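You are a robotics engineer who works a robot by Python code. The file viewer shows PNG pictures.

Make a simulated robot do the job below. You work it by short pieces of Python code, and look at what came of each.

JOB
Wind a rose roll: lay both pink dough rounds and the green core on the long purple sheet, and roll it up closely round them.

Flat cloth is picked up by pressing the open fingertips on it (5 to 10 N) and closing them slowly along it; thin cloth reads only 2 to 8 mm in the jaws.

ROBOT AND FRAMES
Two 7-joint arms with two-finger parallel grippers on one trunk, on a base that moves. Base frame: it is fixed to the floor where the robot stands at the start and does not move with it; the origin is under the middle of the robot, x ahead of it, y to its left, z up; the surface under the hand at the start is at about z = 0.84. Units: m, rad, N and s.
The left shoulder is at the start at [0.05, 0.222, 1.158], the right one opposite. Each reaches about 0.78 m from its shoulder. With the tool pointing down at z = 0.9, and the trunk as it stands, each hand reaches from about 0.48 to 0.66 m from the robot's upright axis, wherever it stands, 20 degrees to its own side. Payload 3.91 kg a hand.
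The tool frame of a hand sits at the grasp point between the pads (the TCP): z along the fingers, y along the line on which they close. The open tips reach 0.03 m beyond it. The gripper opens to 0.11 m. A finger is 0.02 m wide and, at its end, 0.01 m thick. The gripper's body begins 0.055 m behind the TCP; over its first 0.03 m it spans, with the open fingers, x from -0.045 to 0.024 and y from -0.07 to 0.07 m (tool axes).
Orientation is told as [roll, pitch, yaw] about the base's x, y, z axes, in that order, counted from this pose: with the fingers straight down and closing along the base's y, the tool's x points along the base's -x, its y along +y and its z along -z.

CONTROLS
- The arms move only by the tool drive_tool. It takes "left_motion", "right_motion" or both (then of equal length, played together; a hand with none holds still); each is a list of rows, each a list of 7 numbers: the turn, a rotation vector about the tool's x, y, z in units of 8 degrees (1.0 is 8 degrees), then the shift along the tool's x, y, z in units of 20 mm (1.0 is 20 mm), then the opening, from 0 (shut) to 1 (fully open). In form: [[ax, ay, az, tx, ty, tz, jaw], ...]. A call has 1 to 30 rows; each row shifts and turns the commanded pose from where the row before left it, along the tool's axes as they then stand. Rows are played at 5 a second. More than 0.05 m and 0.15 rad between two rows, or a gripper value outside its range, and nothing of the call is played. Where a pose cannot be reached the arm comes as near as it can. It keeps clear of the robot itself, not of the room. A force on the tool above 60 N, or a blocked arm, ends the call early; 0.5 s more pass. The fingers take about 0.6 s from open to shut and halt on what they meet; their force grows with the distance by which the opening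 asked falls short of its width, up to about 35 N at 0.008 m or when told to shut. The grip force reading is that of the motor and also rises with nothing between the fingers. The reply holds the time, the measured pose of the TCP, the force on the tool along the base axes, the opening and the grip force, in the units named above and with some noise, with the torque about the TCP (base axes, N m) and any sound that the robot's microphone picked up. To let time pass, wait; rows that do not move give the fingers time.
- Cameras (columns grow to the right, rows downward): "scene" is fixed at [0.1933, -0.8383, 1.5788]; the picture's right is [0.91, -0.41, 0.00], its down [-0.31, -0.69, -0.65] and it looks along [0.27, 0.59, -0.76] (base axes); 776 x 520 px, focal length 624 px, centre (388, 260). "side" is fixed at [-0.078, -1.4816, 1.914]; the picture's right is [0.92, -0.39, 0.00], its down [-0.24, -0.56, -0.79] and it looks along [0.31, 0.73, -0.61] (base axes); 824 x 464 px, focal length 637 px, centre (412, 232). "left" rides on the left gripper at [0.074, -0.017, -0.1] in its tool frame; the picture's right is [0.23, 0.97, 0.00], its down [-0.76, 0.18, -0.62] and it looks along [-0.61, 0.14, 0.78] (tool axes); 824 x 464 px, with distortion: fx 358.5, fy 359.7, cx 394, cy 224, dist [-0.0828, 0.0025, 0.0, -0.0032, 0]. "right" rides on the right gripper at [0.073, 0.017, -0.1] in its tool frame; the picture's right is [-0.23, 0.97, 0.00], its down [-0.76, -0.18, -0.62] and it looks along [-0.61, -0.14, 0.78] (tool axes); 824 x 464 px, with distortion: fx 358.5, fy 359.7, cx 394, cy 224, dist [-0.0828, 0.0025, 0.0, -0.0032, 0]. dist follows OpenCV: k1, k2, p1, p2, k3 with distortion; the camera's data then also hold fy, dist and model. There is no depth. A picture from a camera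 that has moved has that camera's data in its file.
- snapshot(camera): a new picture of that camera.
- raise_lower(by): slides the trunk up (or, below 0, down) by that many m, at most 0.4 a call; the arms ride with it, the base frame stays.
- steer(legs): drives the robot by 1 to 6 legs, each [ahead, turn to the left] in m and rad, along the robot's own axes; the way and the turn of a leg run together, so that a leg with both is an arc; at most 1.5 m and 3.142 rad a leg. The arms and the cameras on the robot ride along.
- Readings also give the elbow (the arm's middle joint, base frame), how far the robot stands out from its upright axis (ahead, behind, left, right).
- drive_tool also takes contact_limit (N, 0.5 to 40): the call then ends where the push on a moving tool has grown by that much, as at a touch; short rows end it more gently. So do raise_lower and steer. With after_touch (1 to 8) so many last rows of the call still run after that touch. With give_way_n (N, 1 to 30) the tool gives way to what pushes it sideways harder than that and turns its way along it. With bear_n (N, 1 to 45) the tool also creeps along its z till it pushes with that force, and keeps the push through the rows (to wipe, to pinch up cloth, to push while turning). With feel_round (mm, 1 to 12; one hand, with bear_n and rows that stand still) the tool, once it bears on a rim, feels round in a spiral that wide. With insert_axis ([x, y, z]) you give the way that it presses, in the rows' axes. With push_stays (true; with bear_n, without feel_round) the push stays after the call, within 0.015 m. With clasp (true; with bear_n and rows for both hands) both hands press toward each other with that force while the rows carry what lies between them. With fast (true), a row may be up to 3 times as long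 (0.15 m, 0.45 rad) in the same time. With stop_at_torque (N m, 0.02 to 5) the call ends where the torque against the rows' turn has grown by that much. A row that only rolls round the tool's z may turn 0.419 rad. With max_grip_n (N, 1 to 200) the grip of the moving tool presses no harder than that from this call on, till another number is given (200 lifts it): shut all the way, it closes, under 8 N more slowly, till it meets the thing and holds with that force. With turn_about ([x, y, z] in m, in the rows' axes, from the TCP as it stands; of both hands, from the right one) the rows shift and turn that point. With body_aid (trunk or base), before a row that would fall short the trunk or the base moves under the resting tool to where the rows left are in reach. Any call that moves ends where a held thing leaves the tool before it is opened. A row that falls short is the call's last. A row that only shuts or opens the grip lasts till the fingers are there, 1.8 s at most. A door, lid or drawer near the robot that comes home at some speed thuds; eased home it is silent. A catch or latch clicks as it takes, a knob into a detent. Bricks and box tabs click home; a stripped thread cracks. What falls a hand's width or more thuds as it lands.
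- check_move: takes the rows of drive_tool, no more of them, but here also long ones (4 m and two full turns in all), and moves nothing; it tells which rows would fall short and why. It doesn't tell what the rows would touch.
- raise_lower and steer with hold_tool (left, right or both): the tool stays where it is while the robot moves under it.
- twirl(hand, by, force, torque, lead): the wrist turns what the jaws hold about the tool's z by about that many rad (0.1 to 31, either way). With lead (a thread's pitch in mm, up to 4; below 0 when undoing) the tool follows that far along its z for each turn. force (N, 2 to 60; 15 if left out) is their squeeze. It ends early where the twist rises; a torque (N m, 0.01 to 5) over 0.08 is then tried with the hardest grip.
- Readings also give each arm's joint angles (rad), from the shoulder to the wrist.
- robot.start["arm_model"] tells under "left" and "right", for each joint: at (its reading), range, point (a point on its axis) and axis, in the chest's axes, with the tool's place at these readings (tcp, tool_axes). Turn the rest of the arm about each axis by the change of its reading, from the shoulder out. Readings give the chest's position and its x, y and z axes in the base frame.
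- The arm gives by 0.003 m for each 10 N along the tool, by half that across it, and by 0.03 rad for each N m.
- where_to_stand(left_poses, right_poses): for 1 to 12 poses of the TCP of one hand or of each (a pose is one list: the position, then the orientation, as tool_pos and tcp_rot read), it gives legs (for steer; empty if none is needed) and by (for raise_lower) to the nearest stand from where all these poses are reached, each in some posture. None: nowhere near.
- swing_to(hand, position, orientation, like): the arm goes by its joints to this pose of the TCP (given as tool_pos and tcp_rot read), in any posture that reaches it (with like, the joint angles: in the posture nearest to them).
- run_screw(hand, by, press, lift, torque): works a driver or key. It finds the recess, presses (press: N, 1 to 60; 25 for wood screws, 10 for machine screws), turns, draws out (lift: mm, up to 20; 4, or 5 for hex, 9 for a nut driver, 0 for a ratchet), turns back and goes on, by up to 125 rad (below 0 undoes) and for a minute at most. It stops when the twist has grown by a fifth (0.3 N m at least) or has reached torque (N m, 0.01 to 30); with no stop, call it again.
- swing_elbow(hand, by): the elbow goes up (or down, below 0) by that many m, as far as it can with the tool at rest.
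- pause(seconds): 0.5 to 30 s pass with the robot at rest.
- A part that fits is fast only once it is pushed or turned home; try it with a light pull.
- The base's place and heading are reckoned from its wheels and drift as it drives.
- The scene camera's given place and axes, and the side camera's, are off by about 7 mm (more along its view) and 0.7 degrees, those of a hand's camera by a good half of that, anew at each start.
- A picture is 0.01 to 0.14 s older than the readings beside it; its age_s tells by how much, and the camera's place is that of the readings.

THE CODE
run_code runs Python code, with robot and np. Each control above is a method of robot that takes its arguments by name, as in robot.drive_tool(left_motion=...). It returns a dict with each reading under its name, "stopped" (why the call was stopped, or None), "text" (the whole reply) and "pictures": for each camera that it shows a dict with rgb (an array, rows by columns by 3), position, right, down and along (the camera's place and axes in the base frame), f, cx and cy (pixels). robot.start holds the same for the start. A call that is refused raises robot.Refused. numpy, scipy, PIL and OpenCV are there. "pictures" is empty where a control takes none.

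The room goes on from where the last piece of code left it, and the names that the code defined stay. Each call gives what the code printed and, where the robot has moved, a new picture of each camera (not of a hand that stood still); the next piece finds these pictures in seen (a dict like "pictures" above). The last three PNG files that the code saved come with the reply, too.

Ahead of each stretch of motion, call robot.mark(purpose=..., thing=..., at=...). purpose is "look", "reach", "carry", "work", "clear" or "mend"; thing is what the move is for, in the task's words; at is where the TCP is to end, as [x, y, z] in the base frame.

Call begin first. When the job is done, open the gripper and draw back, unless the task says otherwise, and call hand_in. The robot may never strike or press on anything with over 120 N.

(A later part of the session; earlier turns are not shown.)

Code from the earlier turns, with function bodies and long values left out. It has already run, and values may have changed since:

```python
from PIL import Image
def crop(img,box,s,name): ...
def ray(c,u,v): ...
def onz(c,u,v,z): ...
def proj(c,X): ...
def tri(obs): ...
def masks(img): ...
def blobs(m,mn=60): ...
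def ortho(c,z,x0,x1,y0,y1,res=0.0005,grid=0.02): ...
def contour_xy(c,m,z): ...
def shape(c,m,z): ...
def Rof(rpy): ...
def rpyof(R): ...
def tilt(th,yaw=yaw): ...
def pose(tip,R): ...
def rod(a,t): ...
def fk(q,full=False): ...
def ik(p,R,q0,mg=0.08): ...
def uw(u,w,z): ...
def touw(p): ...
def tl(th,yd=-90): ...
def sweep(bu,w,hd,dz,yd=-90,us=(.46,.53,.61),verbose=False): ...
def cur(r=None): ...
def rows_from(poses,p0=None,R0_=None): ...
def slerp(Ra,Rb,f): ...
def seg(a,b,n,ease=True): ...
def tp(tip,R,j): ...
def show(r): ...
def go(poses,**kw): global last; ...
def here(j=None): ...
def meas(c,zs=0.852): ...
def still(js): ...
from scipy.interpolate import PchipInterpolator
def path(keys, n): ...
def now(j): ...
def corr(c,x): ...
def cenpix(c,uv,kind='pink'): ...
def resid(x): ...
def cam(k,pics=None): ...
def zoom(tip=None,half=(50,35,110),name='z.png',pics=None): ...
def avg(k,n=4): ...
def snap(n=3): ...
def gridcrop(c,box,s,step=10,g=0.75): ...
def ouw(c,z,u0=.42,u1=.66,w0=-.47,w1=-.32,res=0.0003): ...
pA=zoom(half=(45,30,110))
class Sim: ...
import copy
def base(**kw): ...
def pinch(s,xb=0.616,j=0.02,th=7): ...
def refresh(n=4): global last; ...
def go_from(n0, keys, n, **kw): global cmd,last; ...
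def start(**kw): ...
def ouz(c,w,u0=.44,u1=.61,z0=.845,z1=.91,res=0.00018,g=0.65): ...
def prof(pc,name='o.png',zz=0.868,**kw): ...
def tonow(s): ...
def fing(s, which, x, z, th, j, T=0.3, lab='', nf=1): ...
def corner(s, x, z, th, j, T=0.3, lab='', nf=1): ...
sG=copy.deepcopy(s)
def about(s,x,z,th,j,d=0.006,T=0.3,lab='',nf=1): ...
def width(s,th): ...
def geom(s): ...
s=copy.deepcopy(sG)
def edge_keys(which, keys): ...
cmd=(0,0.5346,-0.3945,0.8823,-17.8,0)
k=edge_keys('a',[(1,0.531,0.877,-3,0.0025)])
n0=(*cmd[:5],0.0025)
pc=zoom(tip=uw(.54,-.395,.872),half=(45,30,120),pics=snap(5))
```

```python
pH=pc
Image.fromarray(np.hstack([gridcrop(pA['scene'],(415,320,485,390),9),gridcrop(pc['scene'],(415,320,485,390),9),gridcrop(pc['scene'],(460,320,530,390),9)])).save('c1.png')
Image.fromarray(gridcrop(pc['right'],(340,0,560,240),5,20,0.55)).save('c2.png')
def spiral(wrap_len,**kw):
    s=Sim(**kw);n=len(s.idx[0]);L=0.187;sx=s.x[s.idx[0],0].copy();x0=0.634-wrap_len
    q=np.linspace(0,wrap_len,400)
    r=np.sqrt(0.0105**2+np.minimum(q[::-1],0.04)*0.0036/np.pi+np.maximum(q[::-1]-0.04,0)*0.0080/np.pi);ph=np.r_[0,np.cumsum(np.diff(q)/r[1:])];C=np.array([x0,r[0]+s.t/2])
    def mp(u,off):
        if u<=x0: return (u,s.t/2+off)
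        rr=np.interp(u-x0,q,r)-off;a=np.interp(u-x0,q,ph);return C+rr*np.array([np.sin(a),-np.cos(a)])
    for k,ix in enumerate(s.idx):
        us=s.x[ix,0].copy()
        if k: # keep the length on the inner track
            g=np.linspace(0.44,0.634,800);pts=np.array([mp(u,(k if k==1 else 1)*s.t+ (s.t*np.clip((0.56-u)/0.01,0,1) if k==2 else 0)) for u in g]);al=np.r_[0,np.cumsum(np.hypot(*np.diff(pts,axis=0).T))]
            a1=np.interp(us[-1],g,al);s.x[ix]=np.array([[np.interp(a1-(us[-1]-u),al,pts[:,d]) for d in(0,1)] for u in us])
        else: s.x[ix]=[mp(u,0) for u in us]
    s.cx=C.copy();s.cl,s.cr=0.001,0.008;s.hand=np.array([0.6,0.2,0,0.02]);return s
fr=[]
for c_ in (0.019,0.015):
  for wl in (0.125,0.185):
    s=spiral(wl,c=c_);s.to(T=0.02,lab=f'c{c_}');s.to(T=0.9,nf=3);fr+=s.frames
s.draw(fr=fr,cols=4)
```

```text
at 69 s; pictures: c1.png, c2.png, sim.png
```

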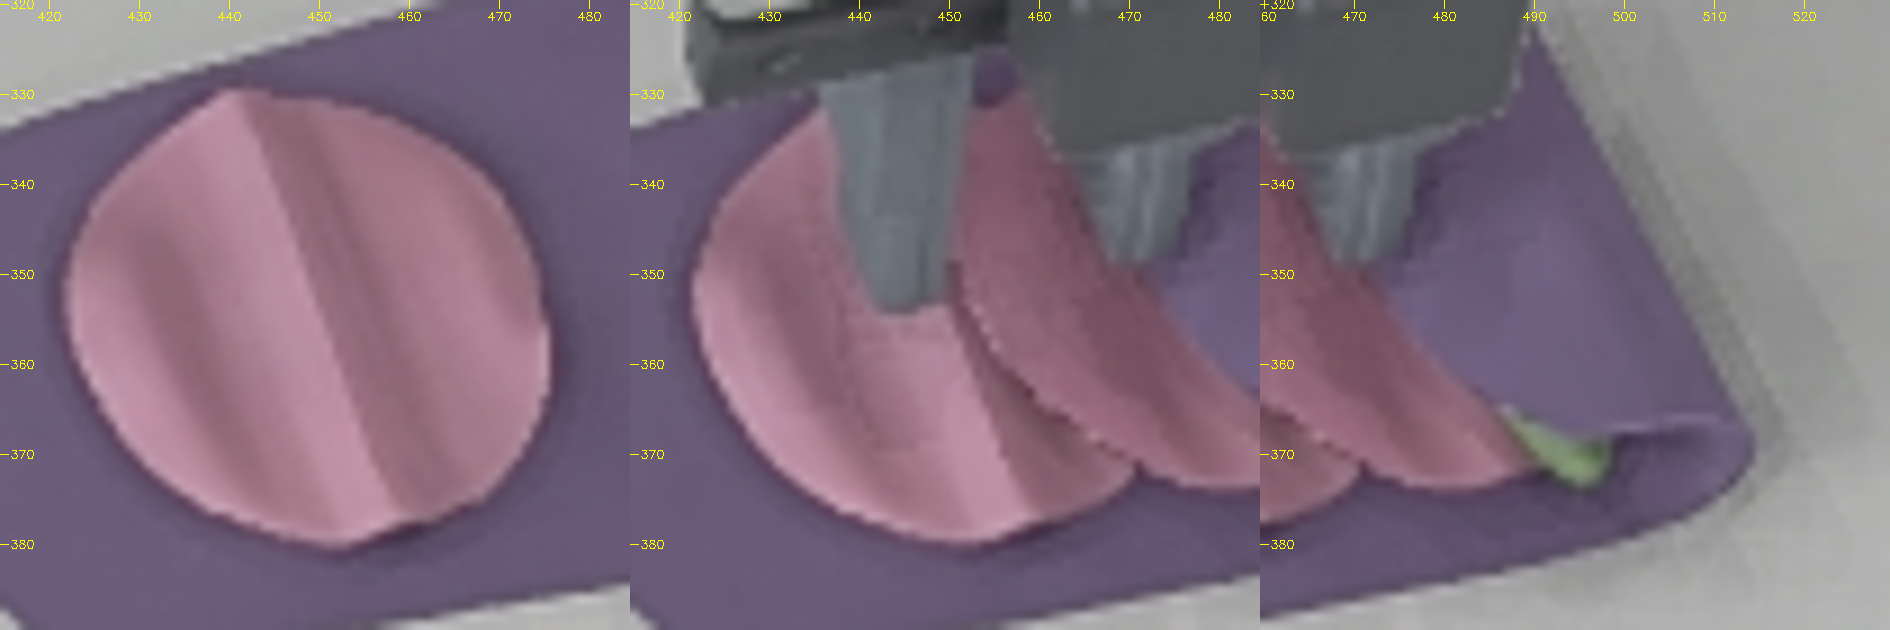

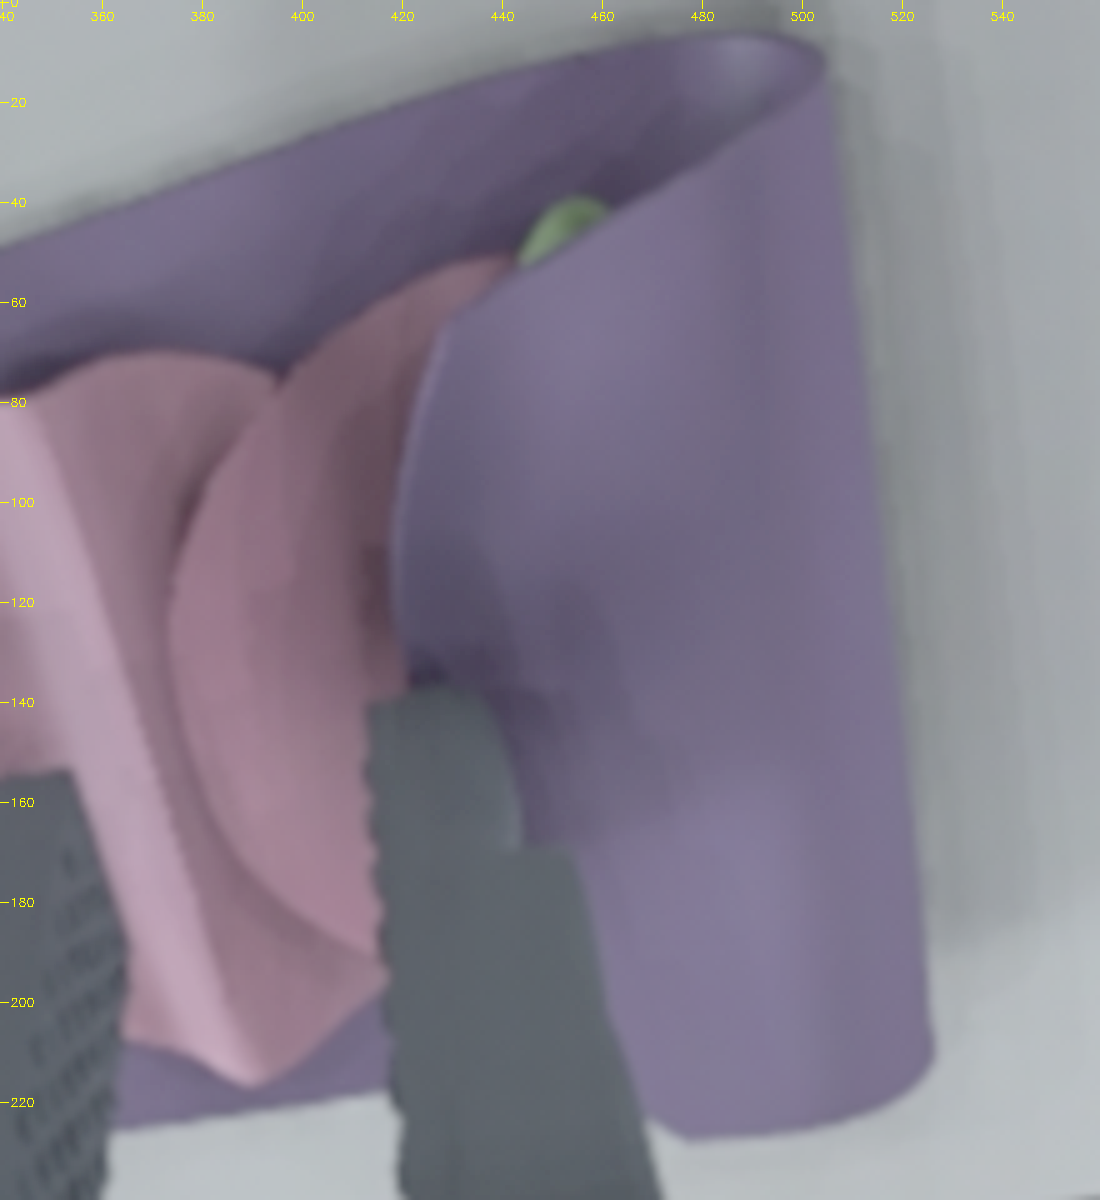

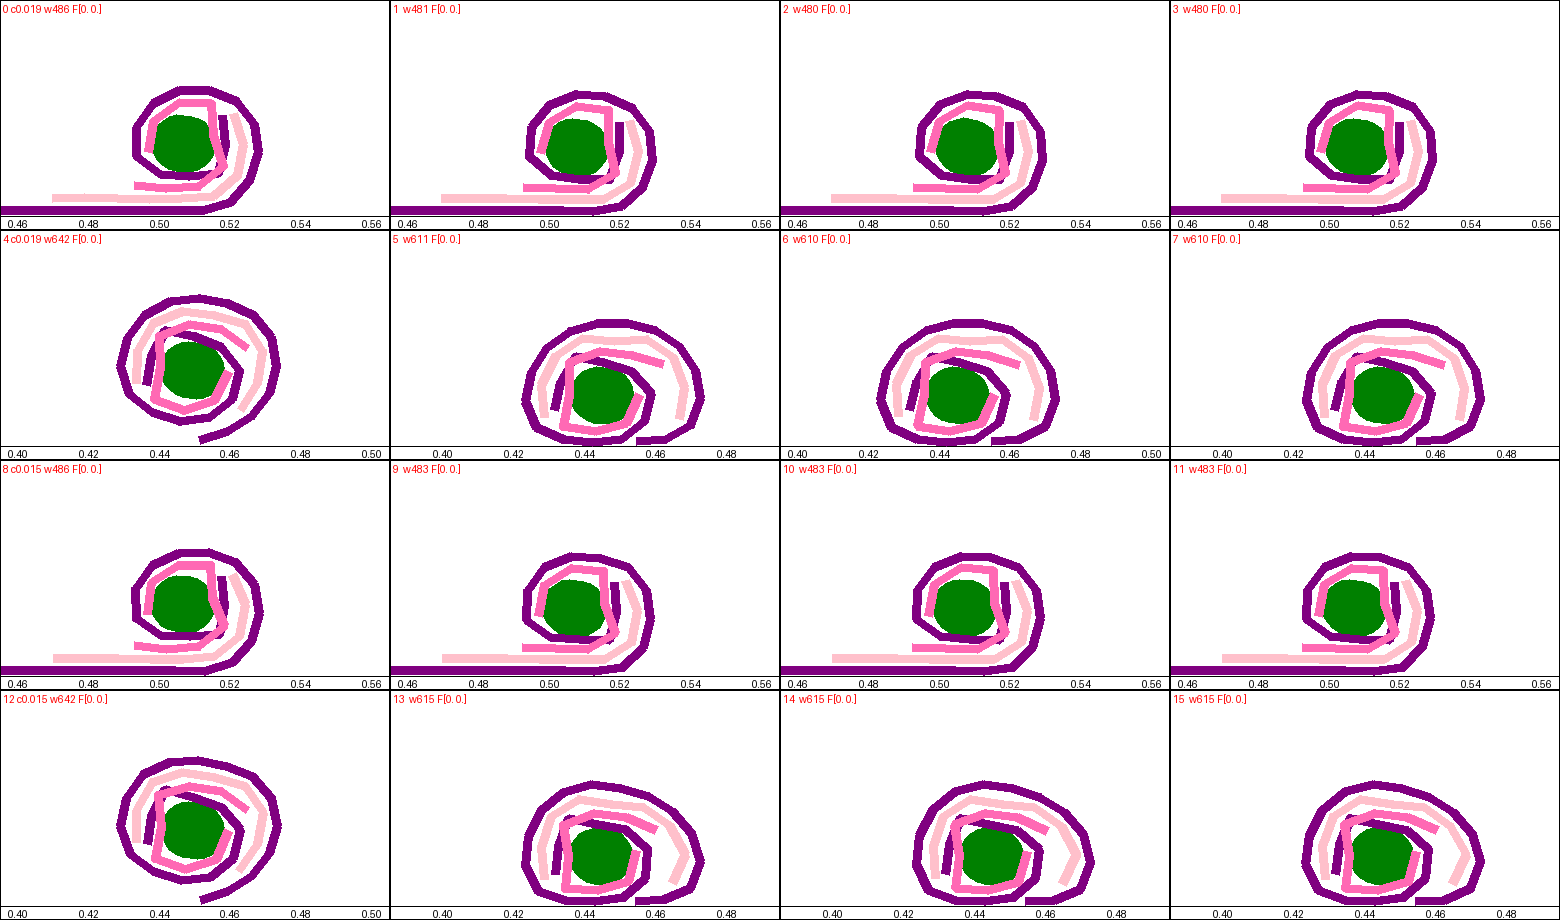

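```python
def present(**kw):
    s=Sim(**kw);s.cx=np.array([0.584,0.0165]);s.x[s.idx[2][5:],1]=np.linspace(0.008,0.005,len(s.idx[2][5:]));s.hand=np.array([0.52,0.09,0,0.024])
    s.plastic=False;s.to(T=0.25,nf=0);s.plastic=True
    e=s.idx[0][-1];K=np.array([[0.634,0.002],[0.624,0.022],[0.598,0.042],[0.565,0.040],[0.535,0.030],[0.522,0.024],[0.536,0.0225]]);f=PchipInterpolator(np.arange(len(K)),K);n=int(1.0/s.dt);H=s.hand
    for i in range(n):
        s.x[e]=f(6*i/n);s.v[e]=f(6*i/n,1)*6;s.step(H,H)
    H1=np.array([0.5204,0.0242,0,0.024]);n=int(0.15/s.dt)
    for i in range(n):
        s.x[e]=K[-1];s.v[e]=0;s.step(H+(H1-H)*i/n,H+(H1-H)*(i+1)/n)
    s.hand=H1;s.to(T=0.3,lab='present');return s
sPr=present();s=copy.deepcopy(sPr)
fing(s,'a',0.520,0.021,0,0.024,T=0.25);fing(s,'a',0.505,0.020,0,0.024,T=0.25);fing(s,'a',0.490,0.016,0,0.024,T=0.25);fing(s,'a',0.475,0.014,0,0.024,T=0.25);sL=copy.deepcopy(s)
s.to(z=0.05,T=0.4,lab='free');s.to(T=0.4,lab='free')
s.draw(span=0.14,cols=4)
```

```text
at 69 s; pictures: sim.png
```

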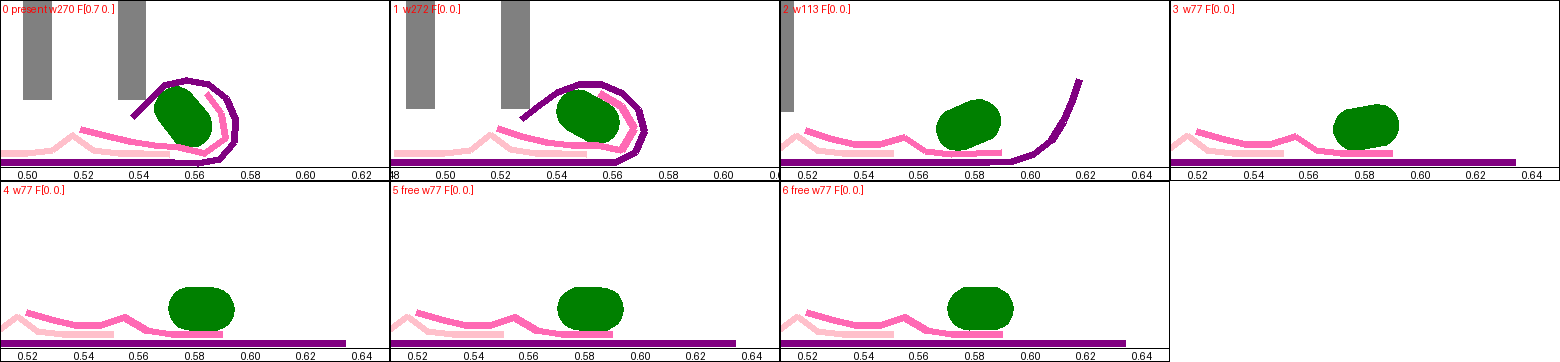

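```python
def lead(s,K,T,H1=None):
    e=s.idx[0][-1];K=np.array([s.x[e].copy()]+K);f=PchipInterpolator(np.arange(len(K)),K);n=int(T/s.dt);H=s.hand;H1=H if H1 is None else np.array(H1);m=len(K)-1
    for i in range(n):
        s.x[e]=f(m*i/n);s.v[e]=f(m*i/n,1)*m/T;s.step(H+(H1-H)*i/n,H+(H1-H)*(i+1)/n)
    s.hand=H1
def astride(xe=0.519,**kw):
    s=Sim(**kw);s.cx=np.array([0.584,0.0165]);s.x[s.idx[2][5:],1]=np.linspace(0.008,0.005,len(s.idx[2][5:]));s.hand=np.array([xe+0.04,0.09,0,0.058])
    s.plastic=False;s.to(T=0.2,nf=0);s.plastic=True
    lead(s,[[0.624,0.022],[0.598,0.042],[0.565,0.040],[0.535,0.030],[xe-0.006,0.022],[xe,0.015]],0.8)
    lead(s,[[xe,0.012]],0.25,[xe+0.04,0.0135,0,0.058]);s.to(T=0.05,lab='pinned');s.cl,s.cr=0.002,0.0085
    return s
sS=astride();s=copy.deepcopy(sS)
fing(s,'b',None,0.0135,0,0.026,lab='grip');sS2=copy.deepcopy(s)
about(s,0.540,0.026,-12,None,lab='lift',T=0.2);about(s,0.534,0.031,-45,None,lab='turn');about(s,0.528,0.028,-45,None,lab='set',T=0.2)
sS3=copy.deepcopy(s);print(s.hand)
fing(s,'a',0.527,0.031,-30,0.034,lab='over',T=0.2);fing(s,'a',0.516,0.033,-10,0.04,lab='over',T=0.2);fing(s,'a',0.500,0.034,0,0.04,lab='over',T=0.2);fing(s,'a',0.485,0.034,0,0.04,lab='over',T=0.2)
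s.to(z=0.07,T=0.3,lab='free')
s.draw()
```

```text
[  0.5322   0.0238 -45.       0.026 ]
at 69 s; pictures: sim.png
```

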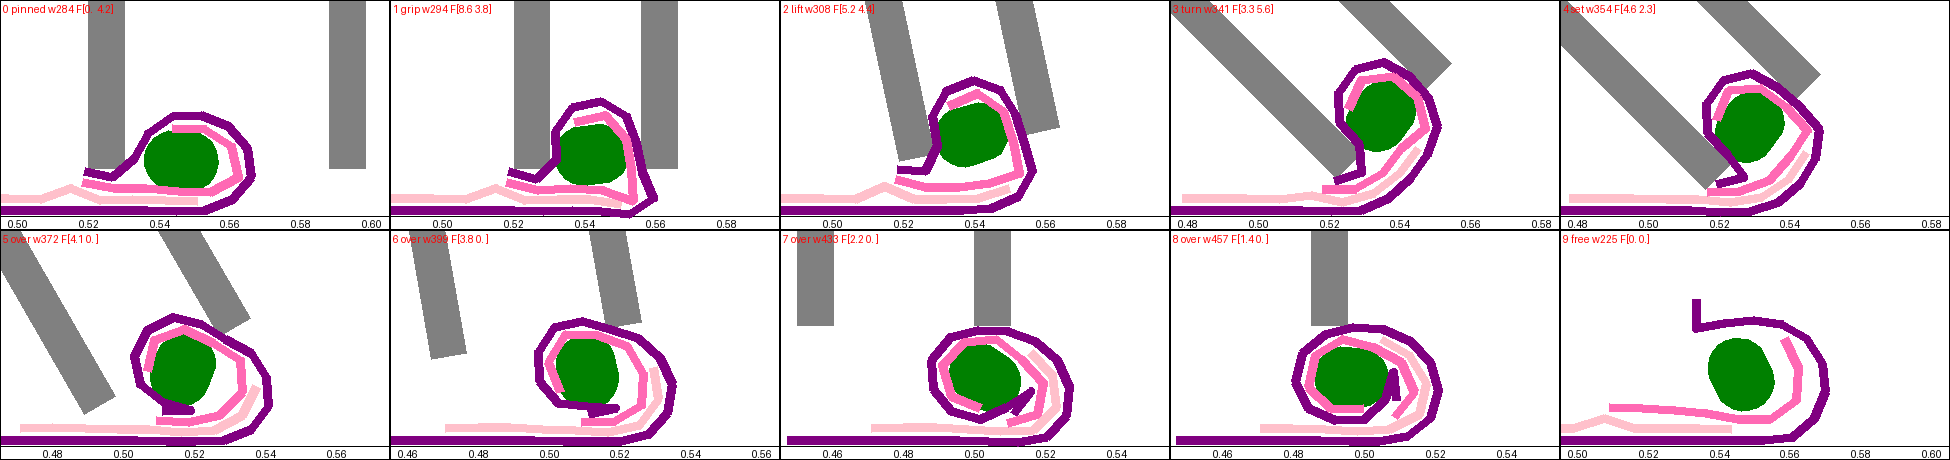

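```python
fr=[];keep={}
for c_ in (0.019,0.016):
    s=copy.deepcopy(sPr);s.kb*=(c_/0.019)**3;s.hand=np.array([0.5,0.15,0,0.02])
    for xe in (0.512,0.496,0.48,0.464):
        lead(s,[[xe+0.004,0.024],[xe,0.018]],0.25)
        q=copy.deepcopy(s);q.frames=[];q.to(T=0.01,lab=f'c{c_} {xe}');q.to(T=0.5,lab='free');fr+=q.frames;keep[c_,xe]=q
s.draw(fr=fr,span=0.16,cols=4)
```

```text
at 69 s; pictures: sim.png
```

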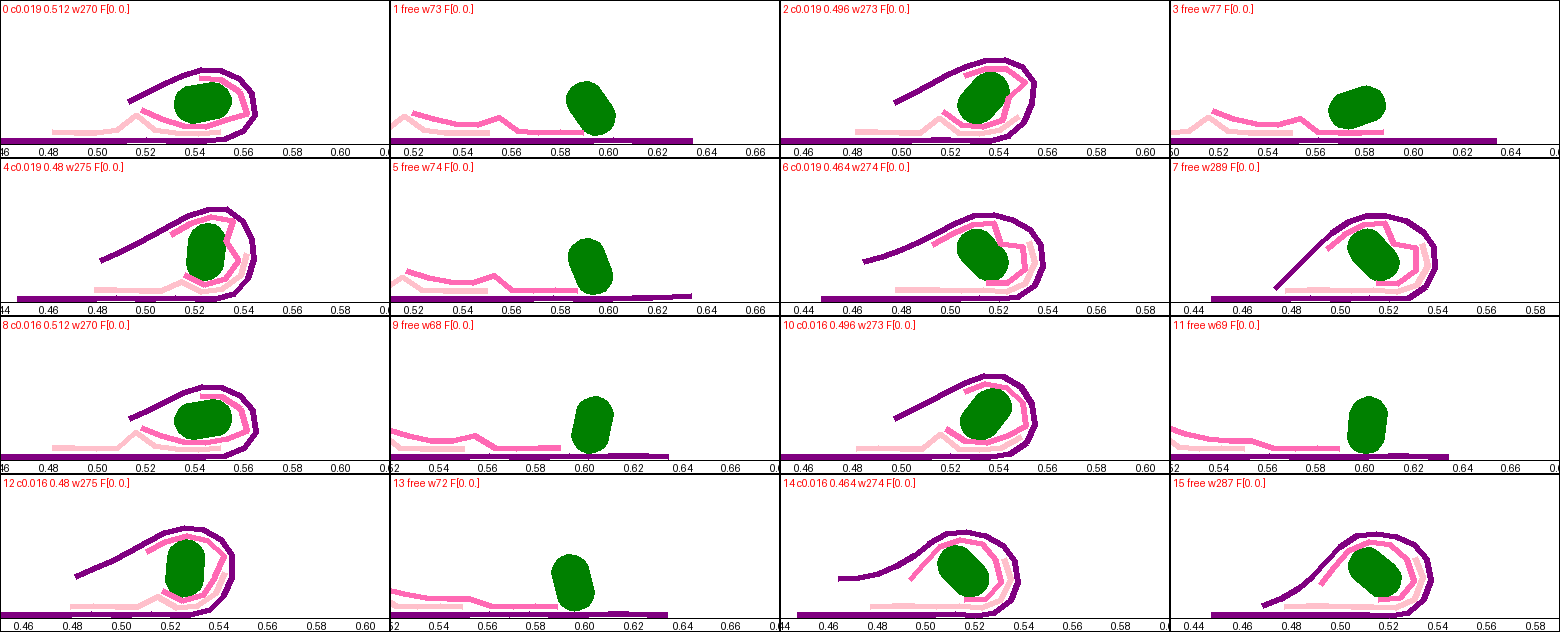

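```python
robot.mark(purpose='mend',thing='purple sheet',at=list(map(float,uw(0.535,-0.395,0.928))))
print(cmd)
go_from(cmd,[(0.5,0.522,-0.395,0.886,0,0.024),(1,0.535,-0.395,0.898,0,0.024)],9)
pc=zoom(tip=uw(.57,-.395,.872),half=(55,35,130),pics=snap(4));prof(pc,u0=.47,u1=.64)
```

```text
(0, np.float64(0.519), -0.395, np.float64(0.877), 0, 0.024)
t 71.2 stop None tip uwz [ 0.5357 -0.3955  0.8991] tilt -0.2 F uwz [ 0.6 -0.5  0. ] w 0.0243 g 0.0 q [0.208, 1.515, -0.288, 1.639, -1.637, 1.494, -1.229]
at 71 s; pictures: scene, right, side, z.png, o.png
```

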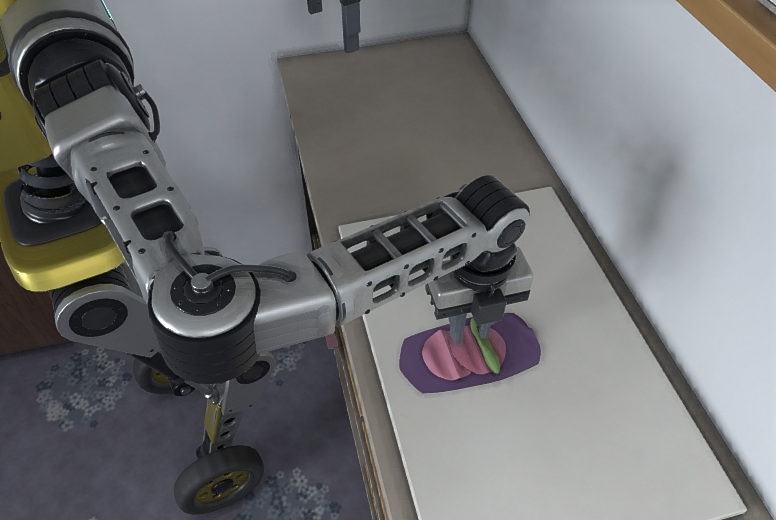

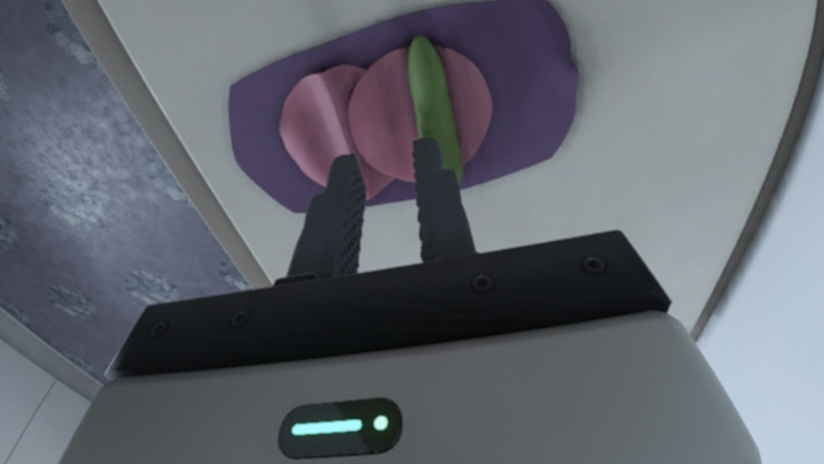

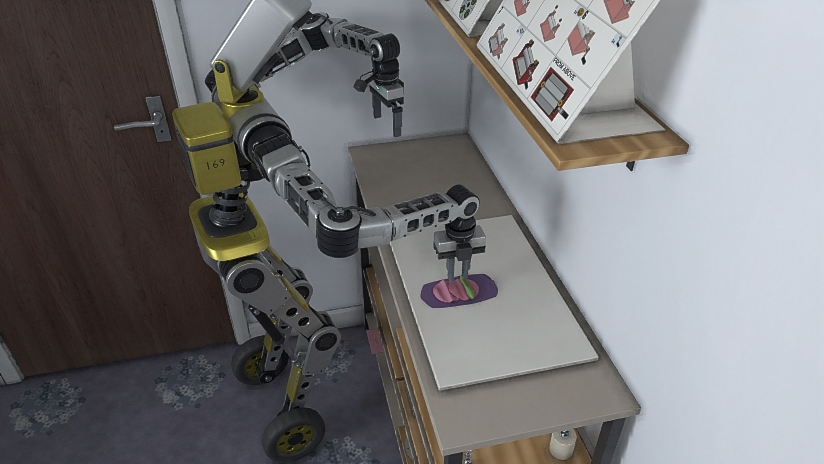

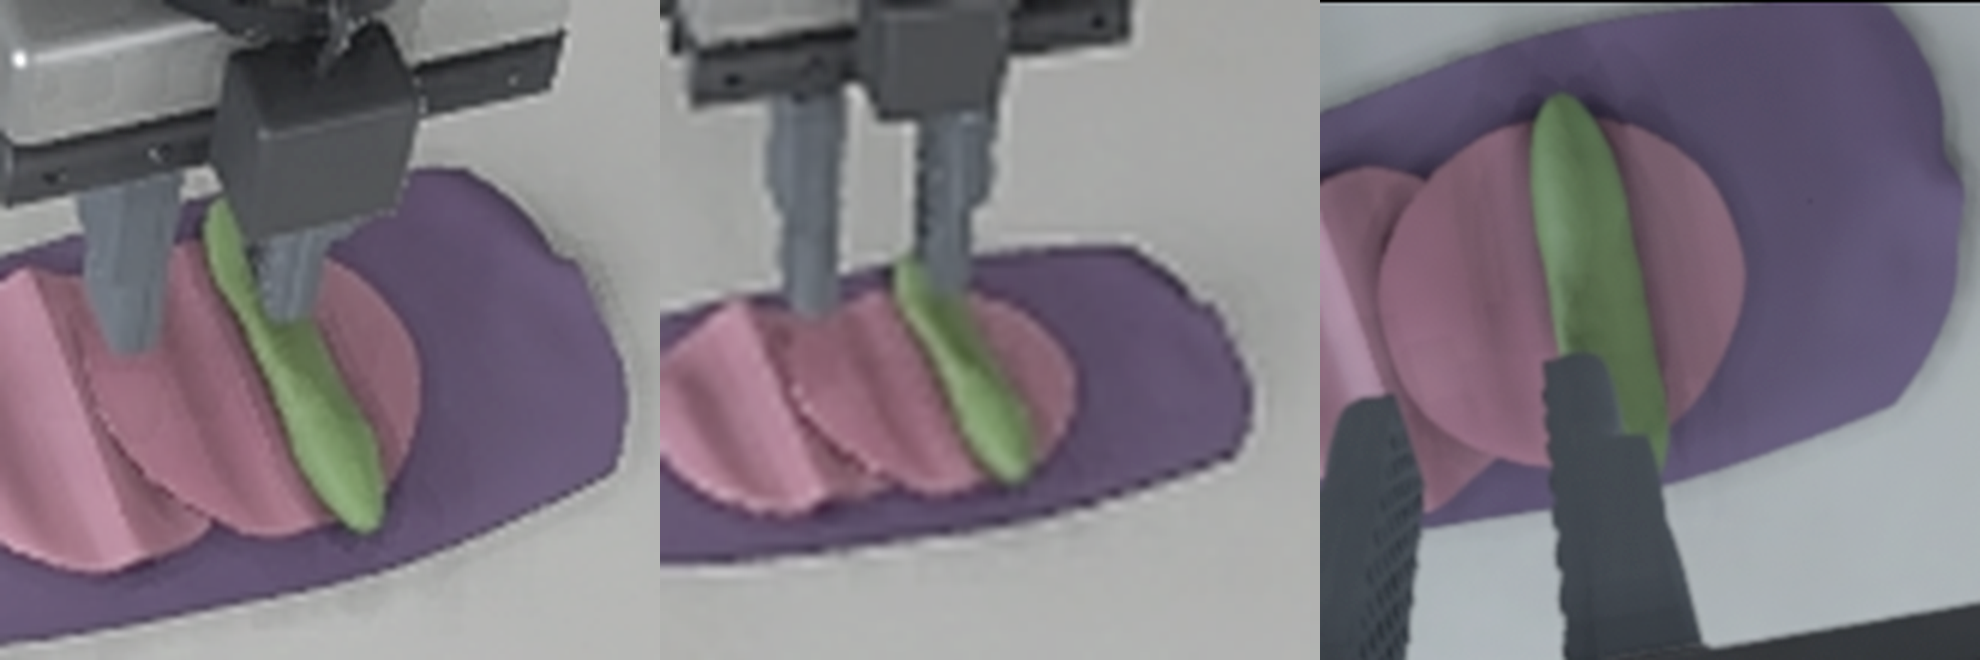

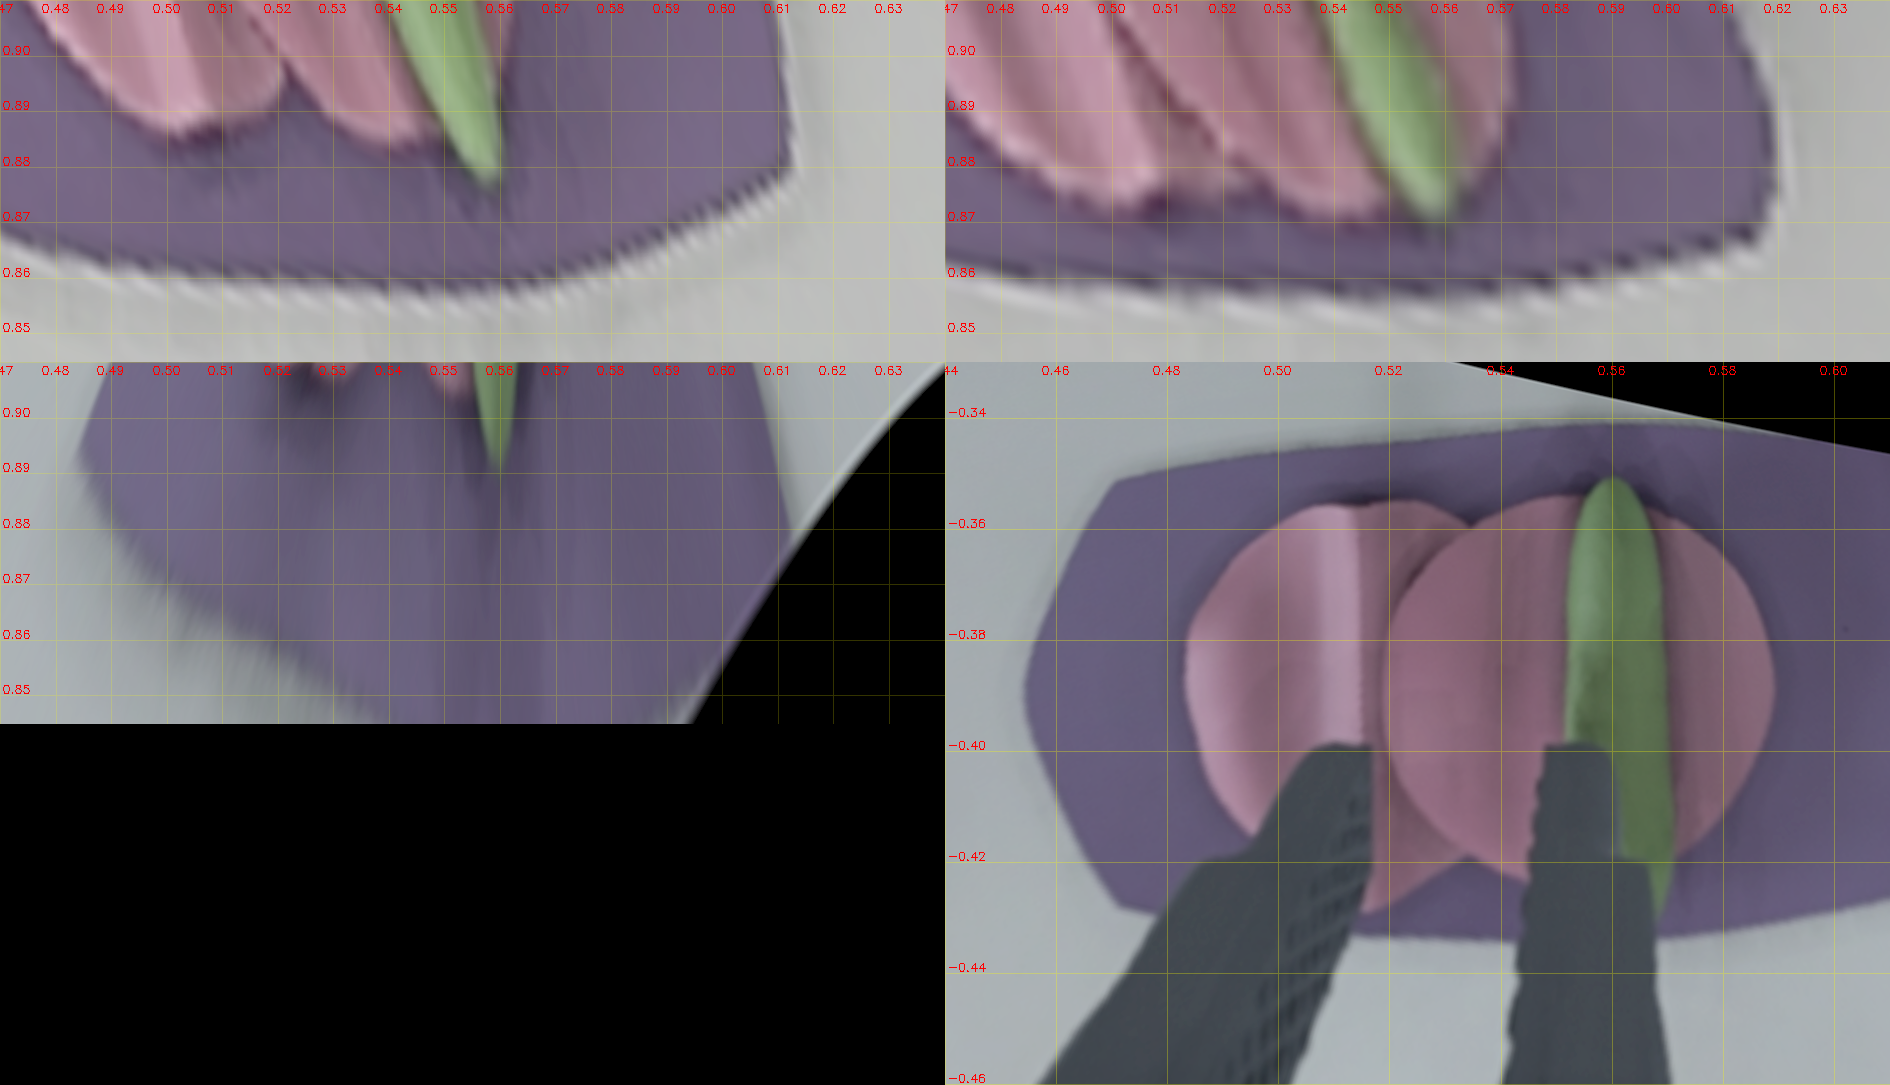

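```python
def fresh(mc=0.1,**kw):
    s=Sim(mc=mc,**kw);s.x[s.idx[2],0]-=0.002;s.cx=np.array([0.561,0.0185]);s.cl,s.cr=0.002,0.0078
    s.x[s.idx[2][5:],1]=np.linspace(0.008,0.005,len(s.idx[2][5:]));n=len(s.idx[0]);s.th0[n-2+len(s.idx[1])-2:]*=0.4
    ty=np.full(len(s.th0),1.1);ty[:n-2]=1.7;s.thv=ty;s.th0[n-3]=-0.6;s.plastic=False;s.to(T=0.3,nf=0);s.plastic=True;return s
class TY(float): pass
_old=Sim.step
def step2(s,H,Hn):
    pl=s.plastic;s.plastic=False;_old(s,H,Hn);s.plastic=pl
    if pl: ty=getattr(s,'thv',1.1);s.th0=np.clip(s.th0,s.thp-ty,s.thp+ty)
Sim.step=step2
s=fresh()
s.to(0.6275,0.03,5,0.023,T=0.05,nf=0);s.to(z=0.0018,T=0.15,nf=0);s.to(0.619,0.003,5,0.005,T=0.35,lab='pinch')
s.to(0.612,0.022,0,T=0.2,nf=0);s.to(0.590,0.036,-12,T=0.2,nf=0);s.to(0.562,0.037,-18,T=0.2,lab='over');s.to(0.543,0.031,-8,T=0.2,lab='over')
fing(s,'a',0.543,0.023,5,None,lab='press',T=0.2);sH=copy.deepcopy(s)
def outer(s,x,z,th,j,T=0.3,lab='',nf=1):
    H=s.hand;t=np.radians(H[2]);d=H[3]/2+0.01
    a=np.array([H[0]+d*np.cos(t),H[1]-d*np.sin(t),H[2],H[3]]);b=np.array([q if q is not None else p for p,q in zip(a,(x,z,th,j))])
    def fn(f):
        v=a+(b-a)*f;t=np.radians(v[2]);d=v[3]/2+0.01;return (v[0]-d*np.cos(t),v[1]+d*np.sin(t),v[2],v[3])
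    s.to(T=T,lab=lab,fn=fn,nf=nf)
outer(s,None,None,20,0.024,lab='open',T=0.25);outer(s,None,None,20,0.002,lab='close',T=0.2)
corner(s,0.531,0.0125,-38,0.002,lab='pin',nf=2,T=0.4);corner(s,None,None,-42,0.045,lab='wide',T=0.25);corner(s,None,None,0,0.05,lab='upright',T=0.25);corner(s,None,None,0,0.026,lab='grip',T=0.25)
sG2=copy.deepcopy(s);s.draw(cols=4)
```

```text
at 71 s; pictures: sim.png
```

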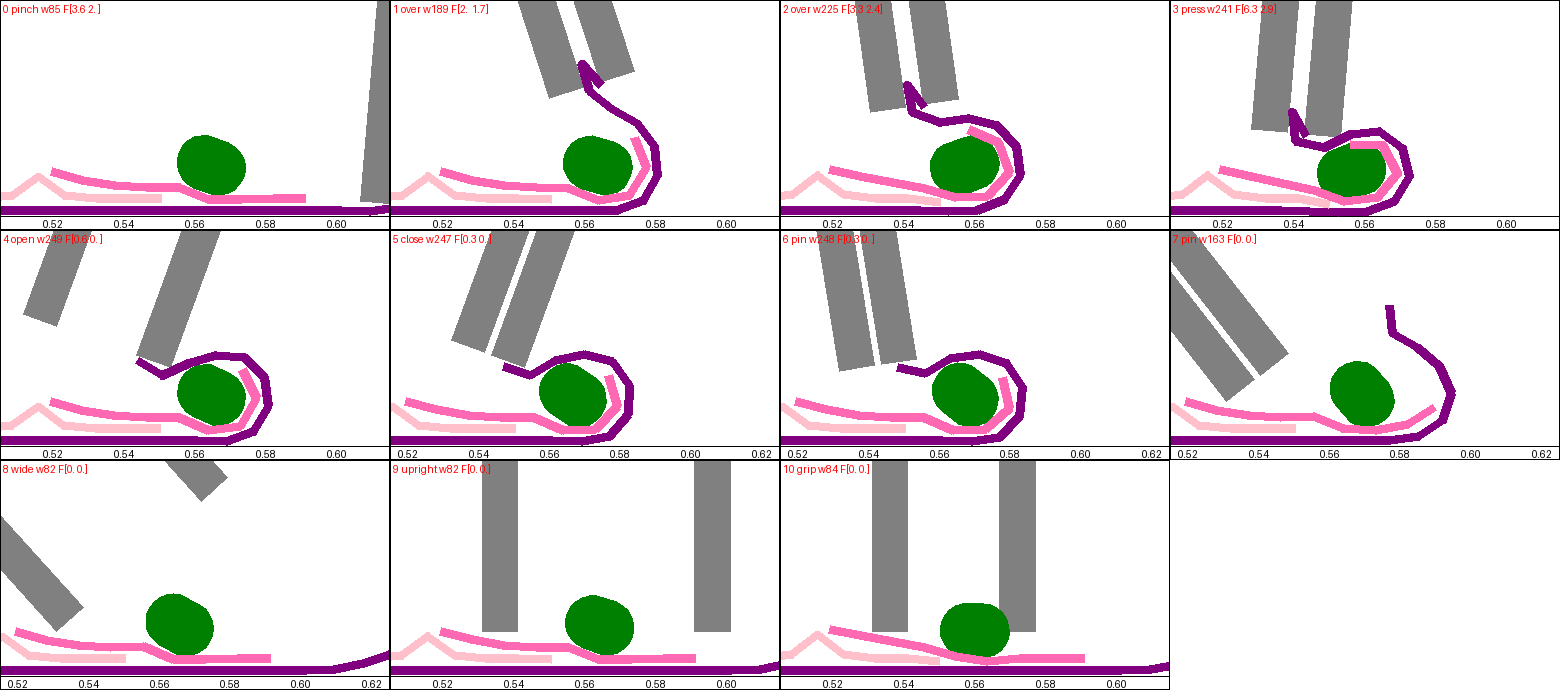

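```python
s=fresh();s.cl=0.003;s.cr=0.007
s.to(0.6275,0.03,5,0.023,T=0.05,nf=0);s.to(z=0.0018,T=0.15,nf=0);s.to(0.619,0.003,5,0.005,T=0.35,nf=0)
s.to(0.612,0.022,0,T=0.2,nf=0);s.to(0.590,0.036,-12,T=0.2,nf=0);s.to(0.562,0.037,-18,T=0.2,nf=0);sV=copy.deepcopy(s)
fing(s,'a',0.553,0.0235,0,None,lab='top',T=0.25)
outer(s,None,None,0,0.024,lab='open',T=0.2);outer(s,None,None,22,0.024,lab='back',T=0.2);outer(s,None,None,22,0.002,lab='close',T=0.2)
outer(s,0.553,0.0245,0,0.002,lab='fwd',T=0.2);corner(s,0.527,0.0125,-30,0.002,lab='pin',T=0.25);corner(s,None,None,-42,0.045,lab='wide',T=0.25);corner(s,None,None,0,0.05,nf=0,T=0.2);corner(s,None,None,0,0.026,lab='grip',T=0.2)
sTop=copy.deepcopy(s);fr=s.frames
s=copy.deepcopy(sV);s.frames=[]
s.to(0.535,0.032,-10,T=0.2,nf=0);s.to(0.515,0.026,0,T=0.2,nf=0);fing(s,'a',0.516,0.011,0,None,lab='base',T=0.2)
outer(s,None,None,0,0.024,lab='open',T=0.2);outer(s,None,None,22,0.024,lab='back',T=0.2);outer(s,None,None,22,0.002,lab='close',T=0.2)
outer(s,None,0.0115,0,0.002,lab='fwd',T=0.2);corner(s,None,0.0095,-25,0.002,lab='pin',T=0.2);corner(s,None,None,-42,0.06,lab='wide',T=0.25);corner(s,None,None,0,0.065,nf=0,T=0.2);corner(s,None,None,0,0.028,lab='grip',T=0.25)
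sBase=copy.deepcopy(s);s.draw(fr=fr+s.frames,cols=4,span=0.12)
```

```text
at 71 s; pictures: sim.png
```

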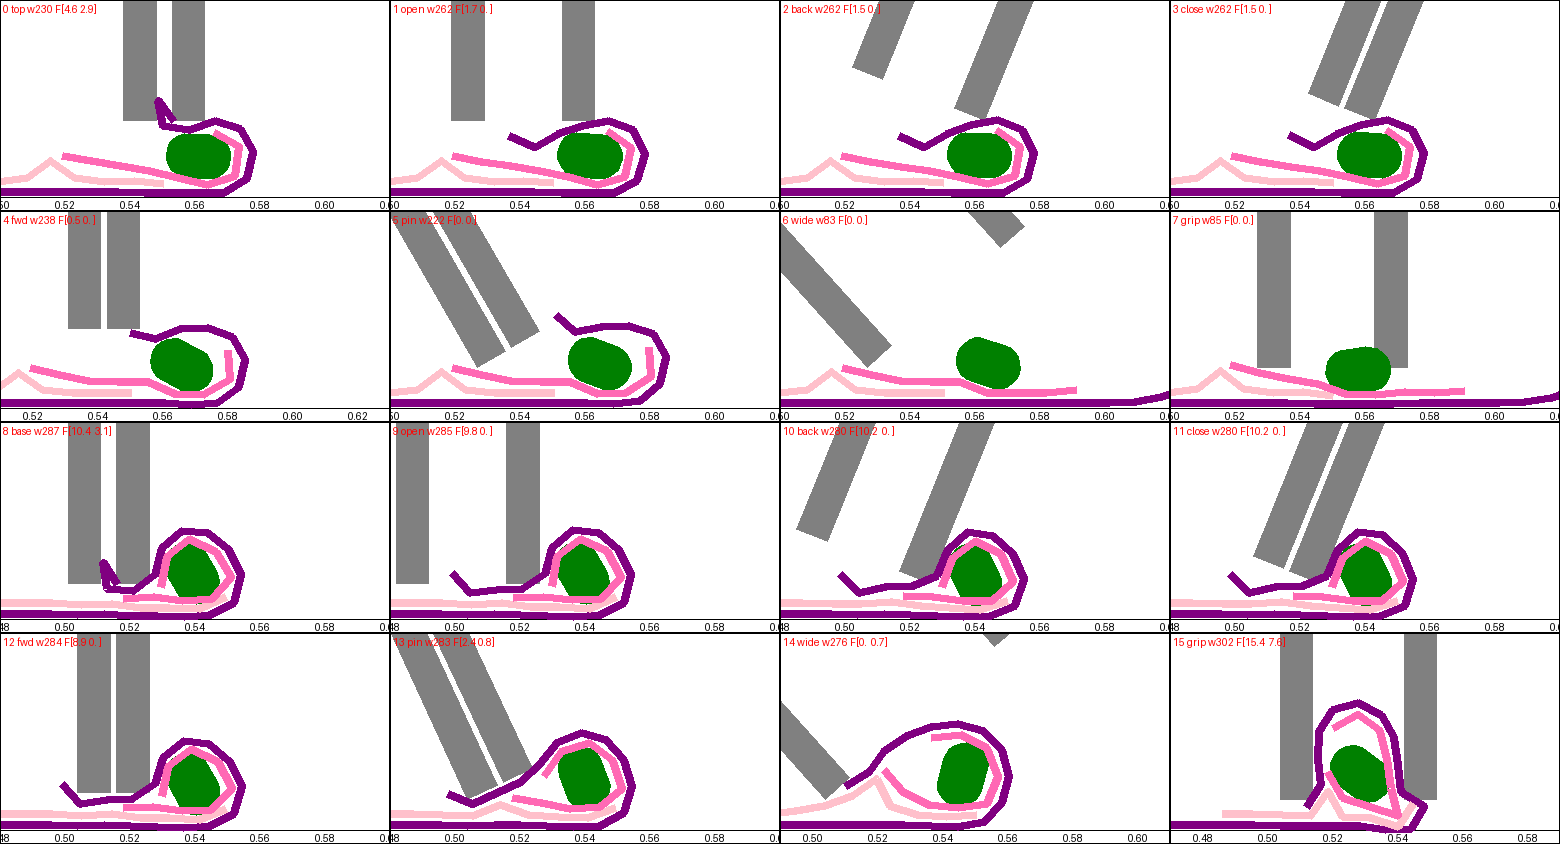

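```python
def upto_top(s,xa=0.553,za=0.0225):
    s.to(0.623,0.03,5,0.032,T=0.05,nf=0);s.to(z=0.0016,T=0.15,nf=0);s.to(0.6095,0.003,5,0.005,T=0.4,lab='pinch')
    s.to(0.603,0.020,0,T=0.2,nf=0);s.to(0.585,0.032,-12,T=0.2,nf=0);s.to(0.562,0.033,-15,T=0.2,lab='over')
    fing(s,'a',xa,za,0,None,lab='top',T=0.25)
s=fresh();s.cl=0.003;s.cr=0.007;n=len(s.idx[0]);s.th0[n-4]=-0.4;s.th0[n-3]=-0.3
upto_top(s);sT2=copy.deepcopy(s)
outer(s,None,None,10,0.034,lab='open',T=0.25);outer(s,None,None,20,0.010,lab='close',T=0.2)
fing(s,'a',0.553,0.0225,0,0.010,lab='level',T=0.2);fing(s,'a',0.553,0.022,-35,0.010,lab='pin',T=0.25)
corner(s,None,0.0095,-42,0.045,lab='wide',T=0.25);corner(s,None,0.0105,0,0.05,lab='upright',T=0.2);corner(s,None,0.0125,0,0.026,lab='grip',T=0.2)
sG3=copy.deepcopy(s);s.draw(cols=4)
```

```text
at 71 s; pictures: sim.png
```

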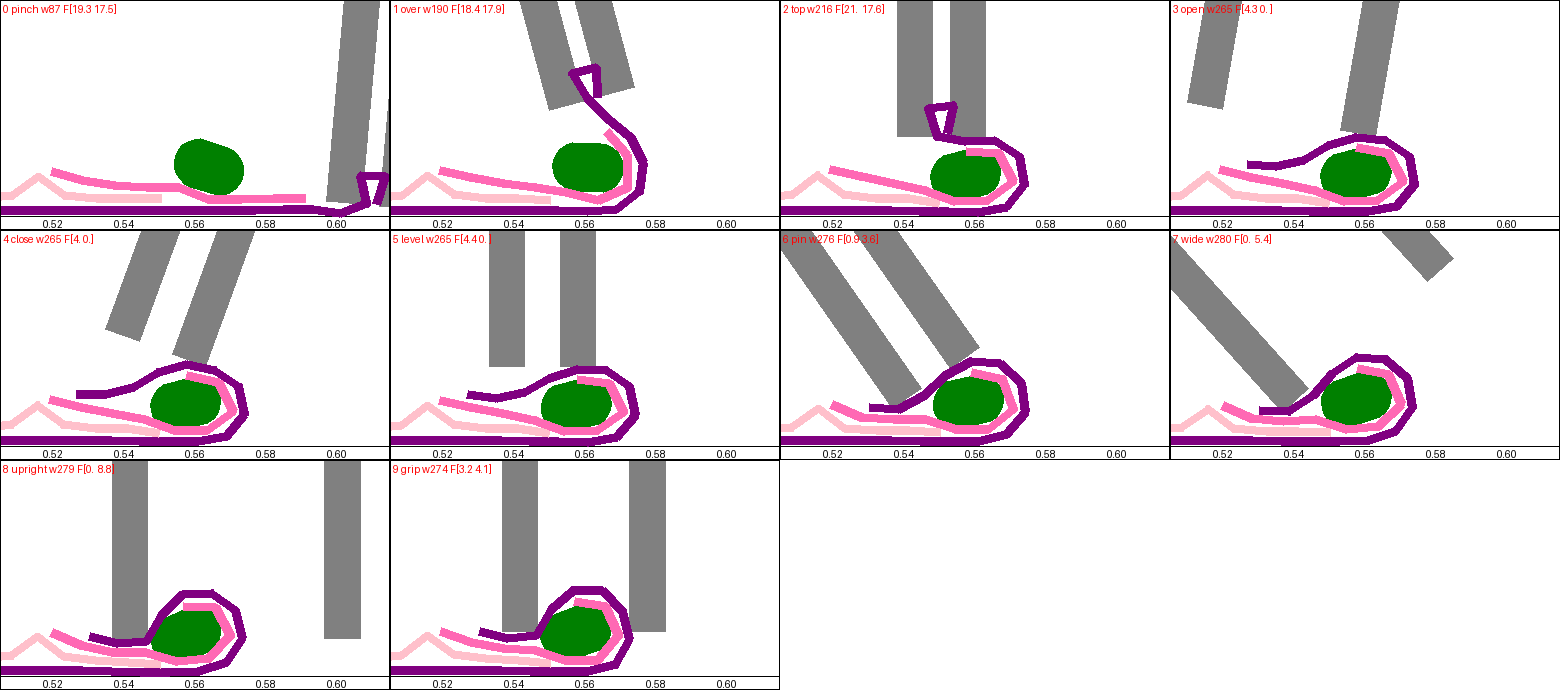

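```python
s=copy.deepcopy(sG3);s.frames=[];s.cl,s.cr=0.0015,0.008
fing(s,'b',None,0.0115,0,0.0225,lab='grip',T=0.15)
about(s,0.555,0.024,-14,None,d=0.004,lab='lift',T=0.2);about(s,0.548,0.027,-42,None,d=0.004,lab='turn',T=0.25);about(s,0.543,0.0255,-42,None,d=0.004,lab='set',T=0.15)
sU=copy.deepcopy(s);print(s.hand)
fing(s,'a',0.543,0.029,-32,0.03,lab='over',T=0.2);fing(s,'a',0.532,0.031,-15,0.034,lab='over',T=0.2);fing(s,'a',0.520,0.032,-5,0.03,lab='over',T=0.2);sX=copy.deepcopy(s)
fing(s,'a',0.505,0.032,0,0.02,lab='over',T=0.2);sY=copy.deepcopy(s)
s.to(z=0.07,T=0.3,lab='free');s.to(T=0.3,lab='free')
s.draw()
```

```text
[  0.5457   0.0225 -42.       0.0225]
at 71 s; pictures: sim.png
```

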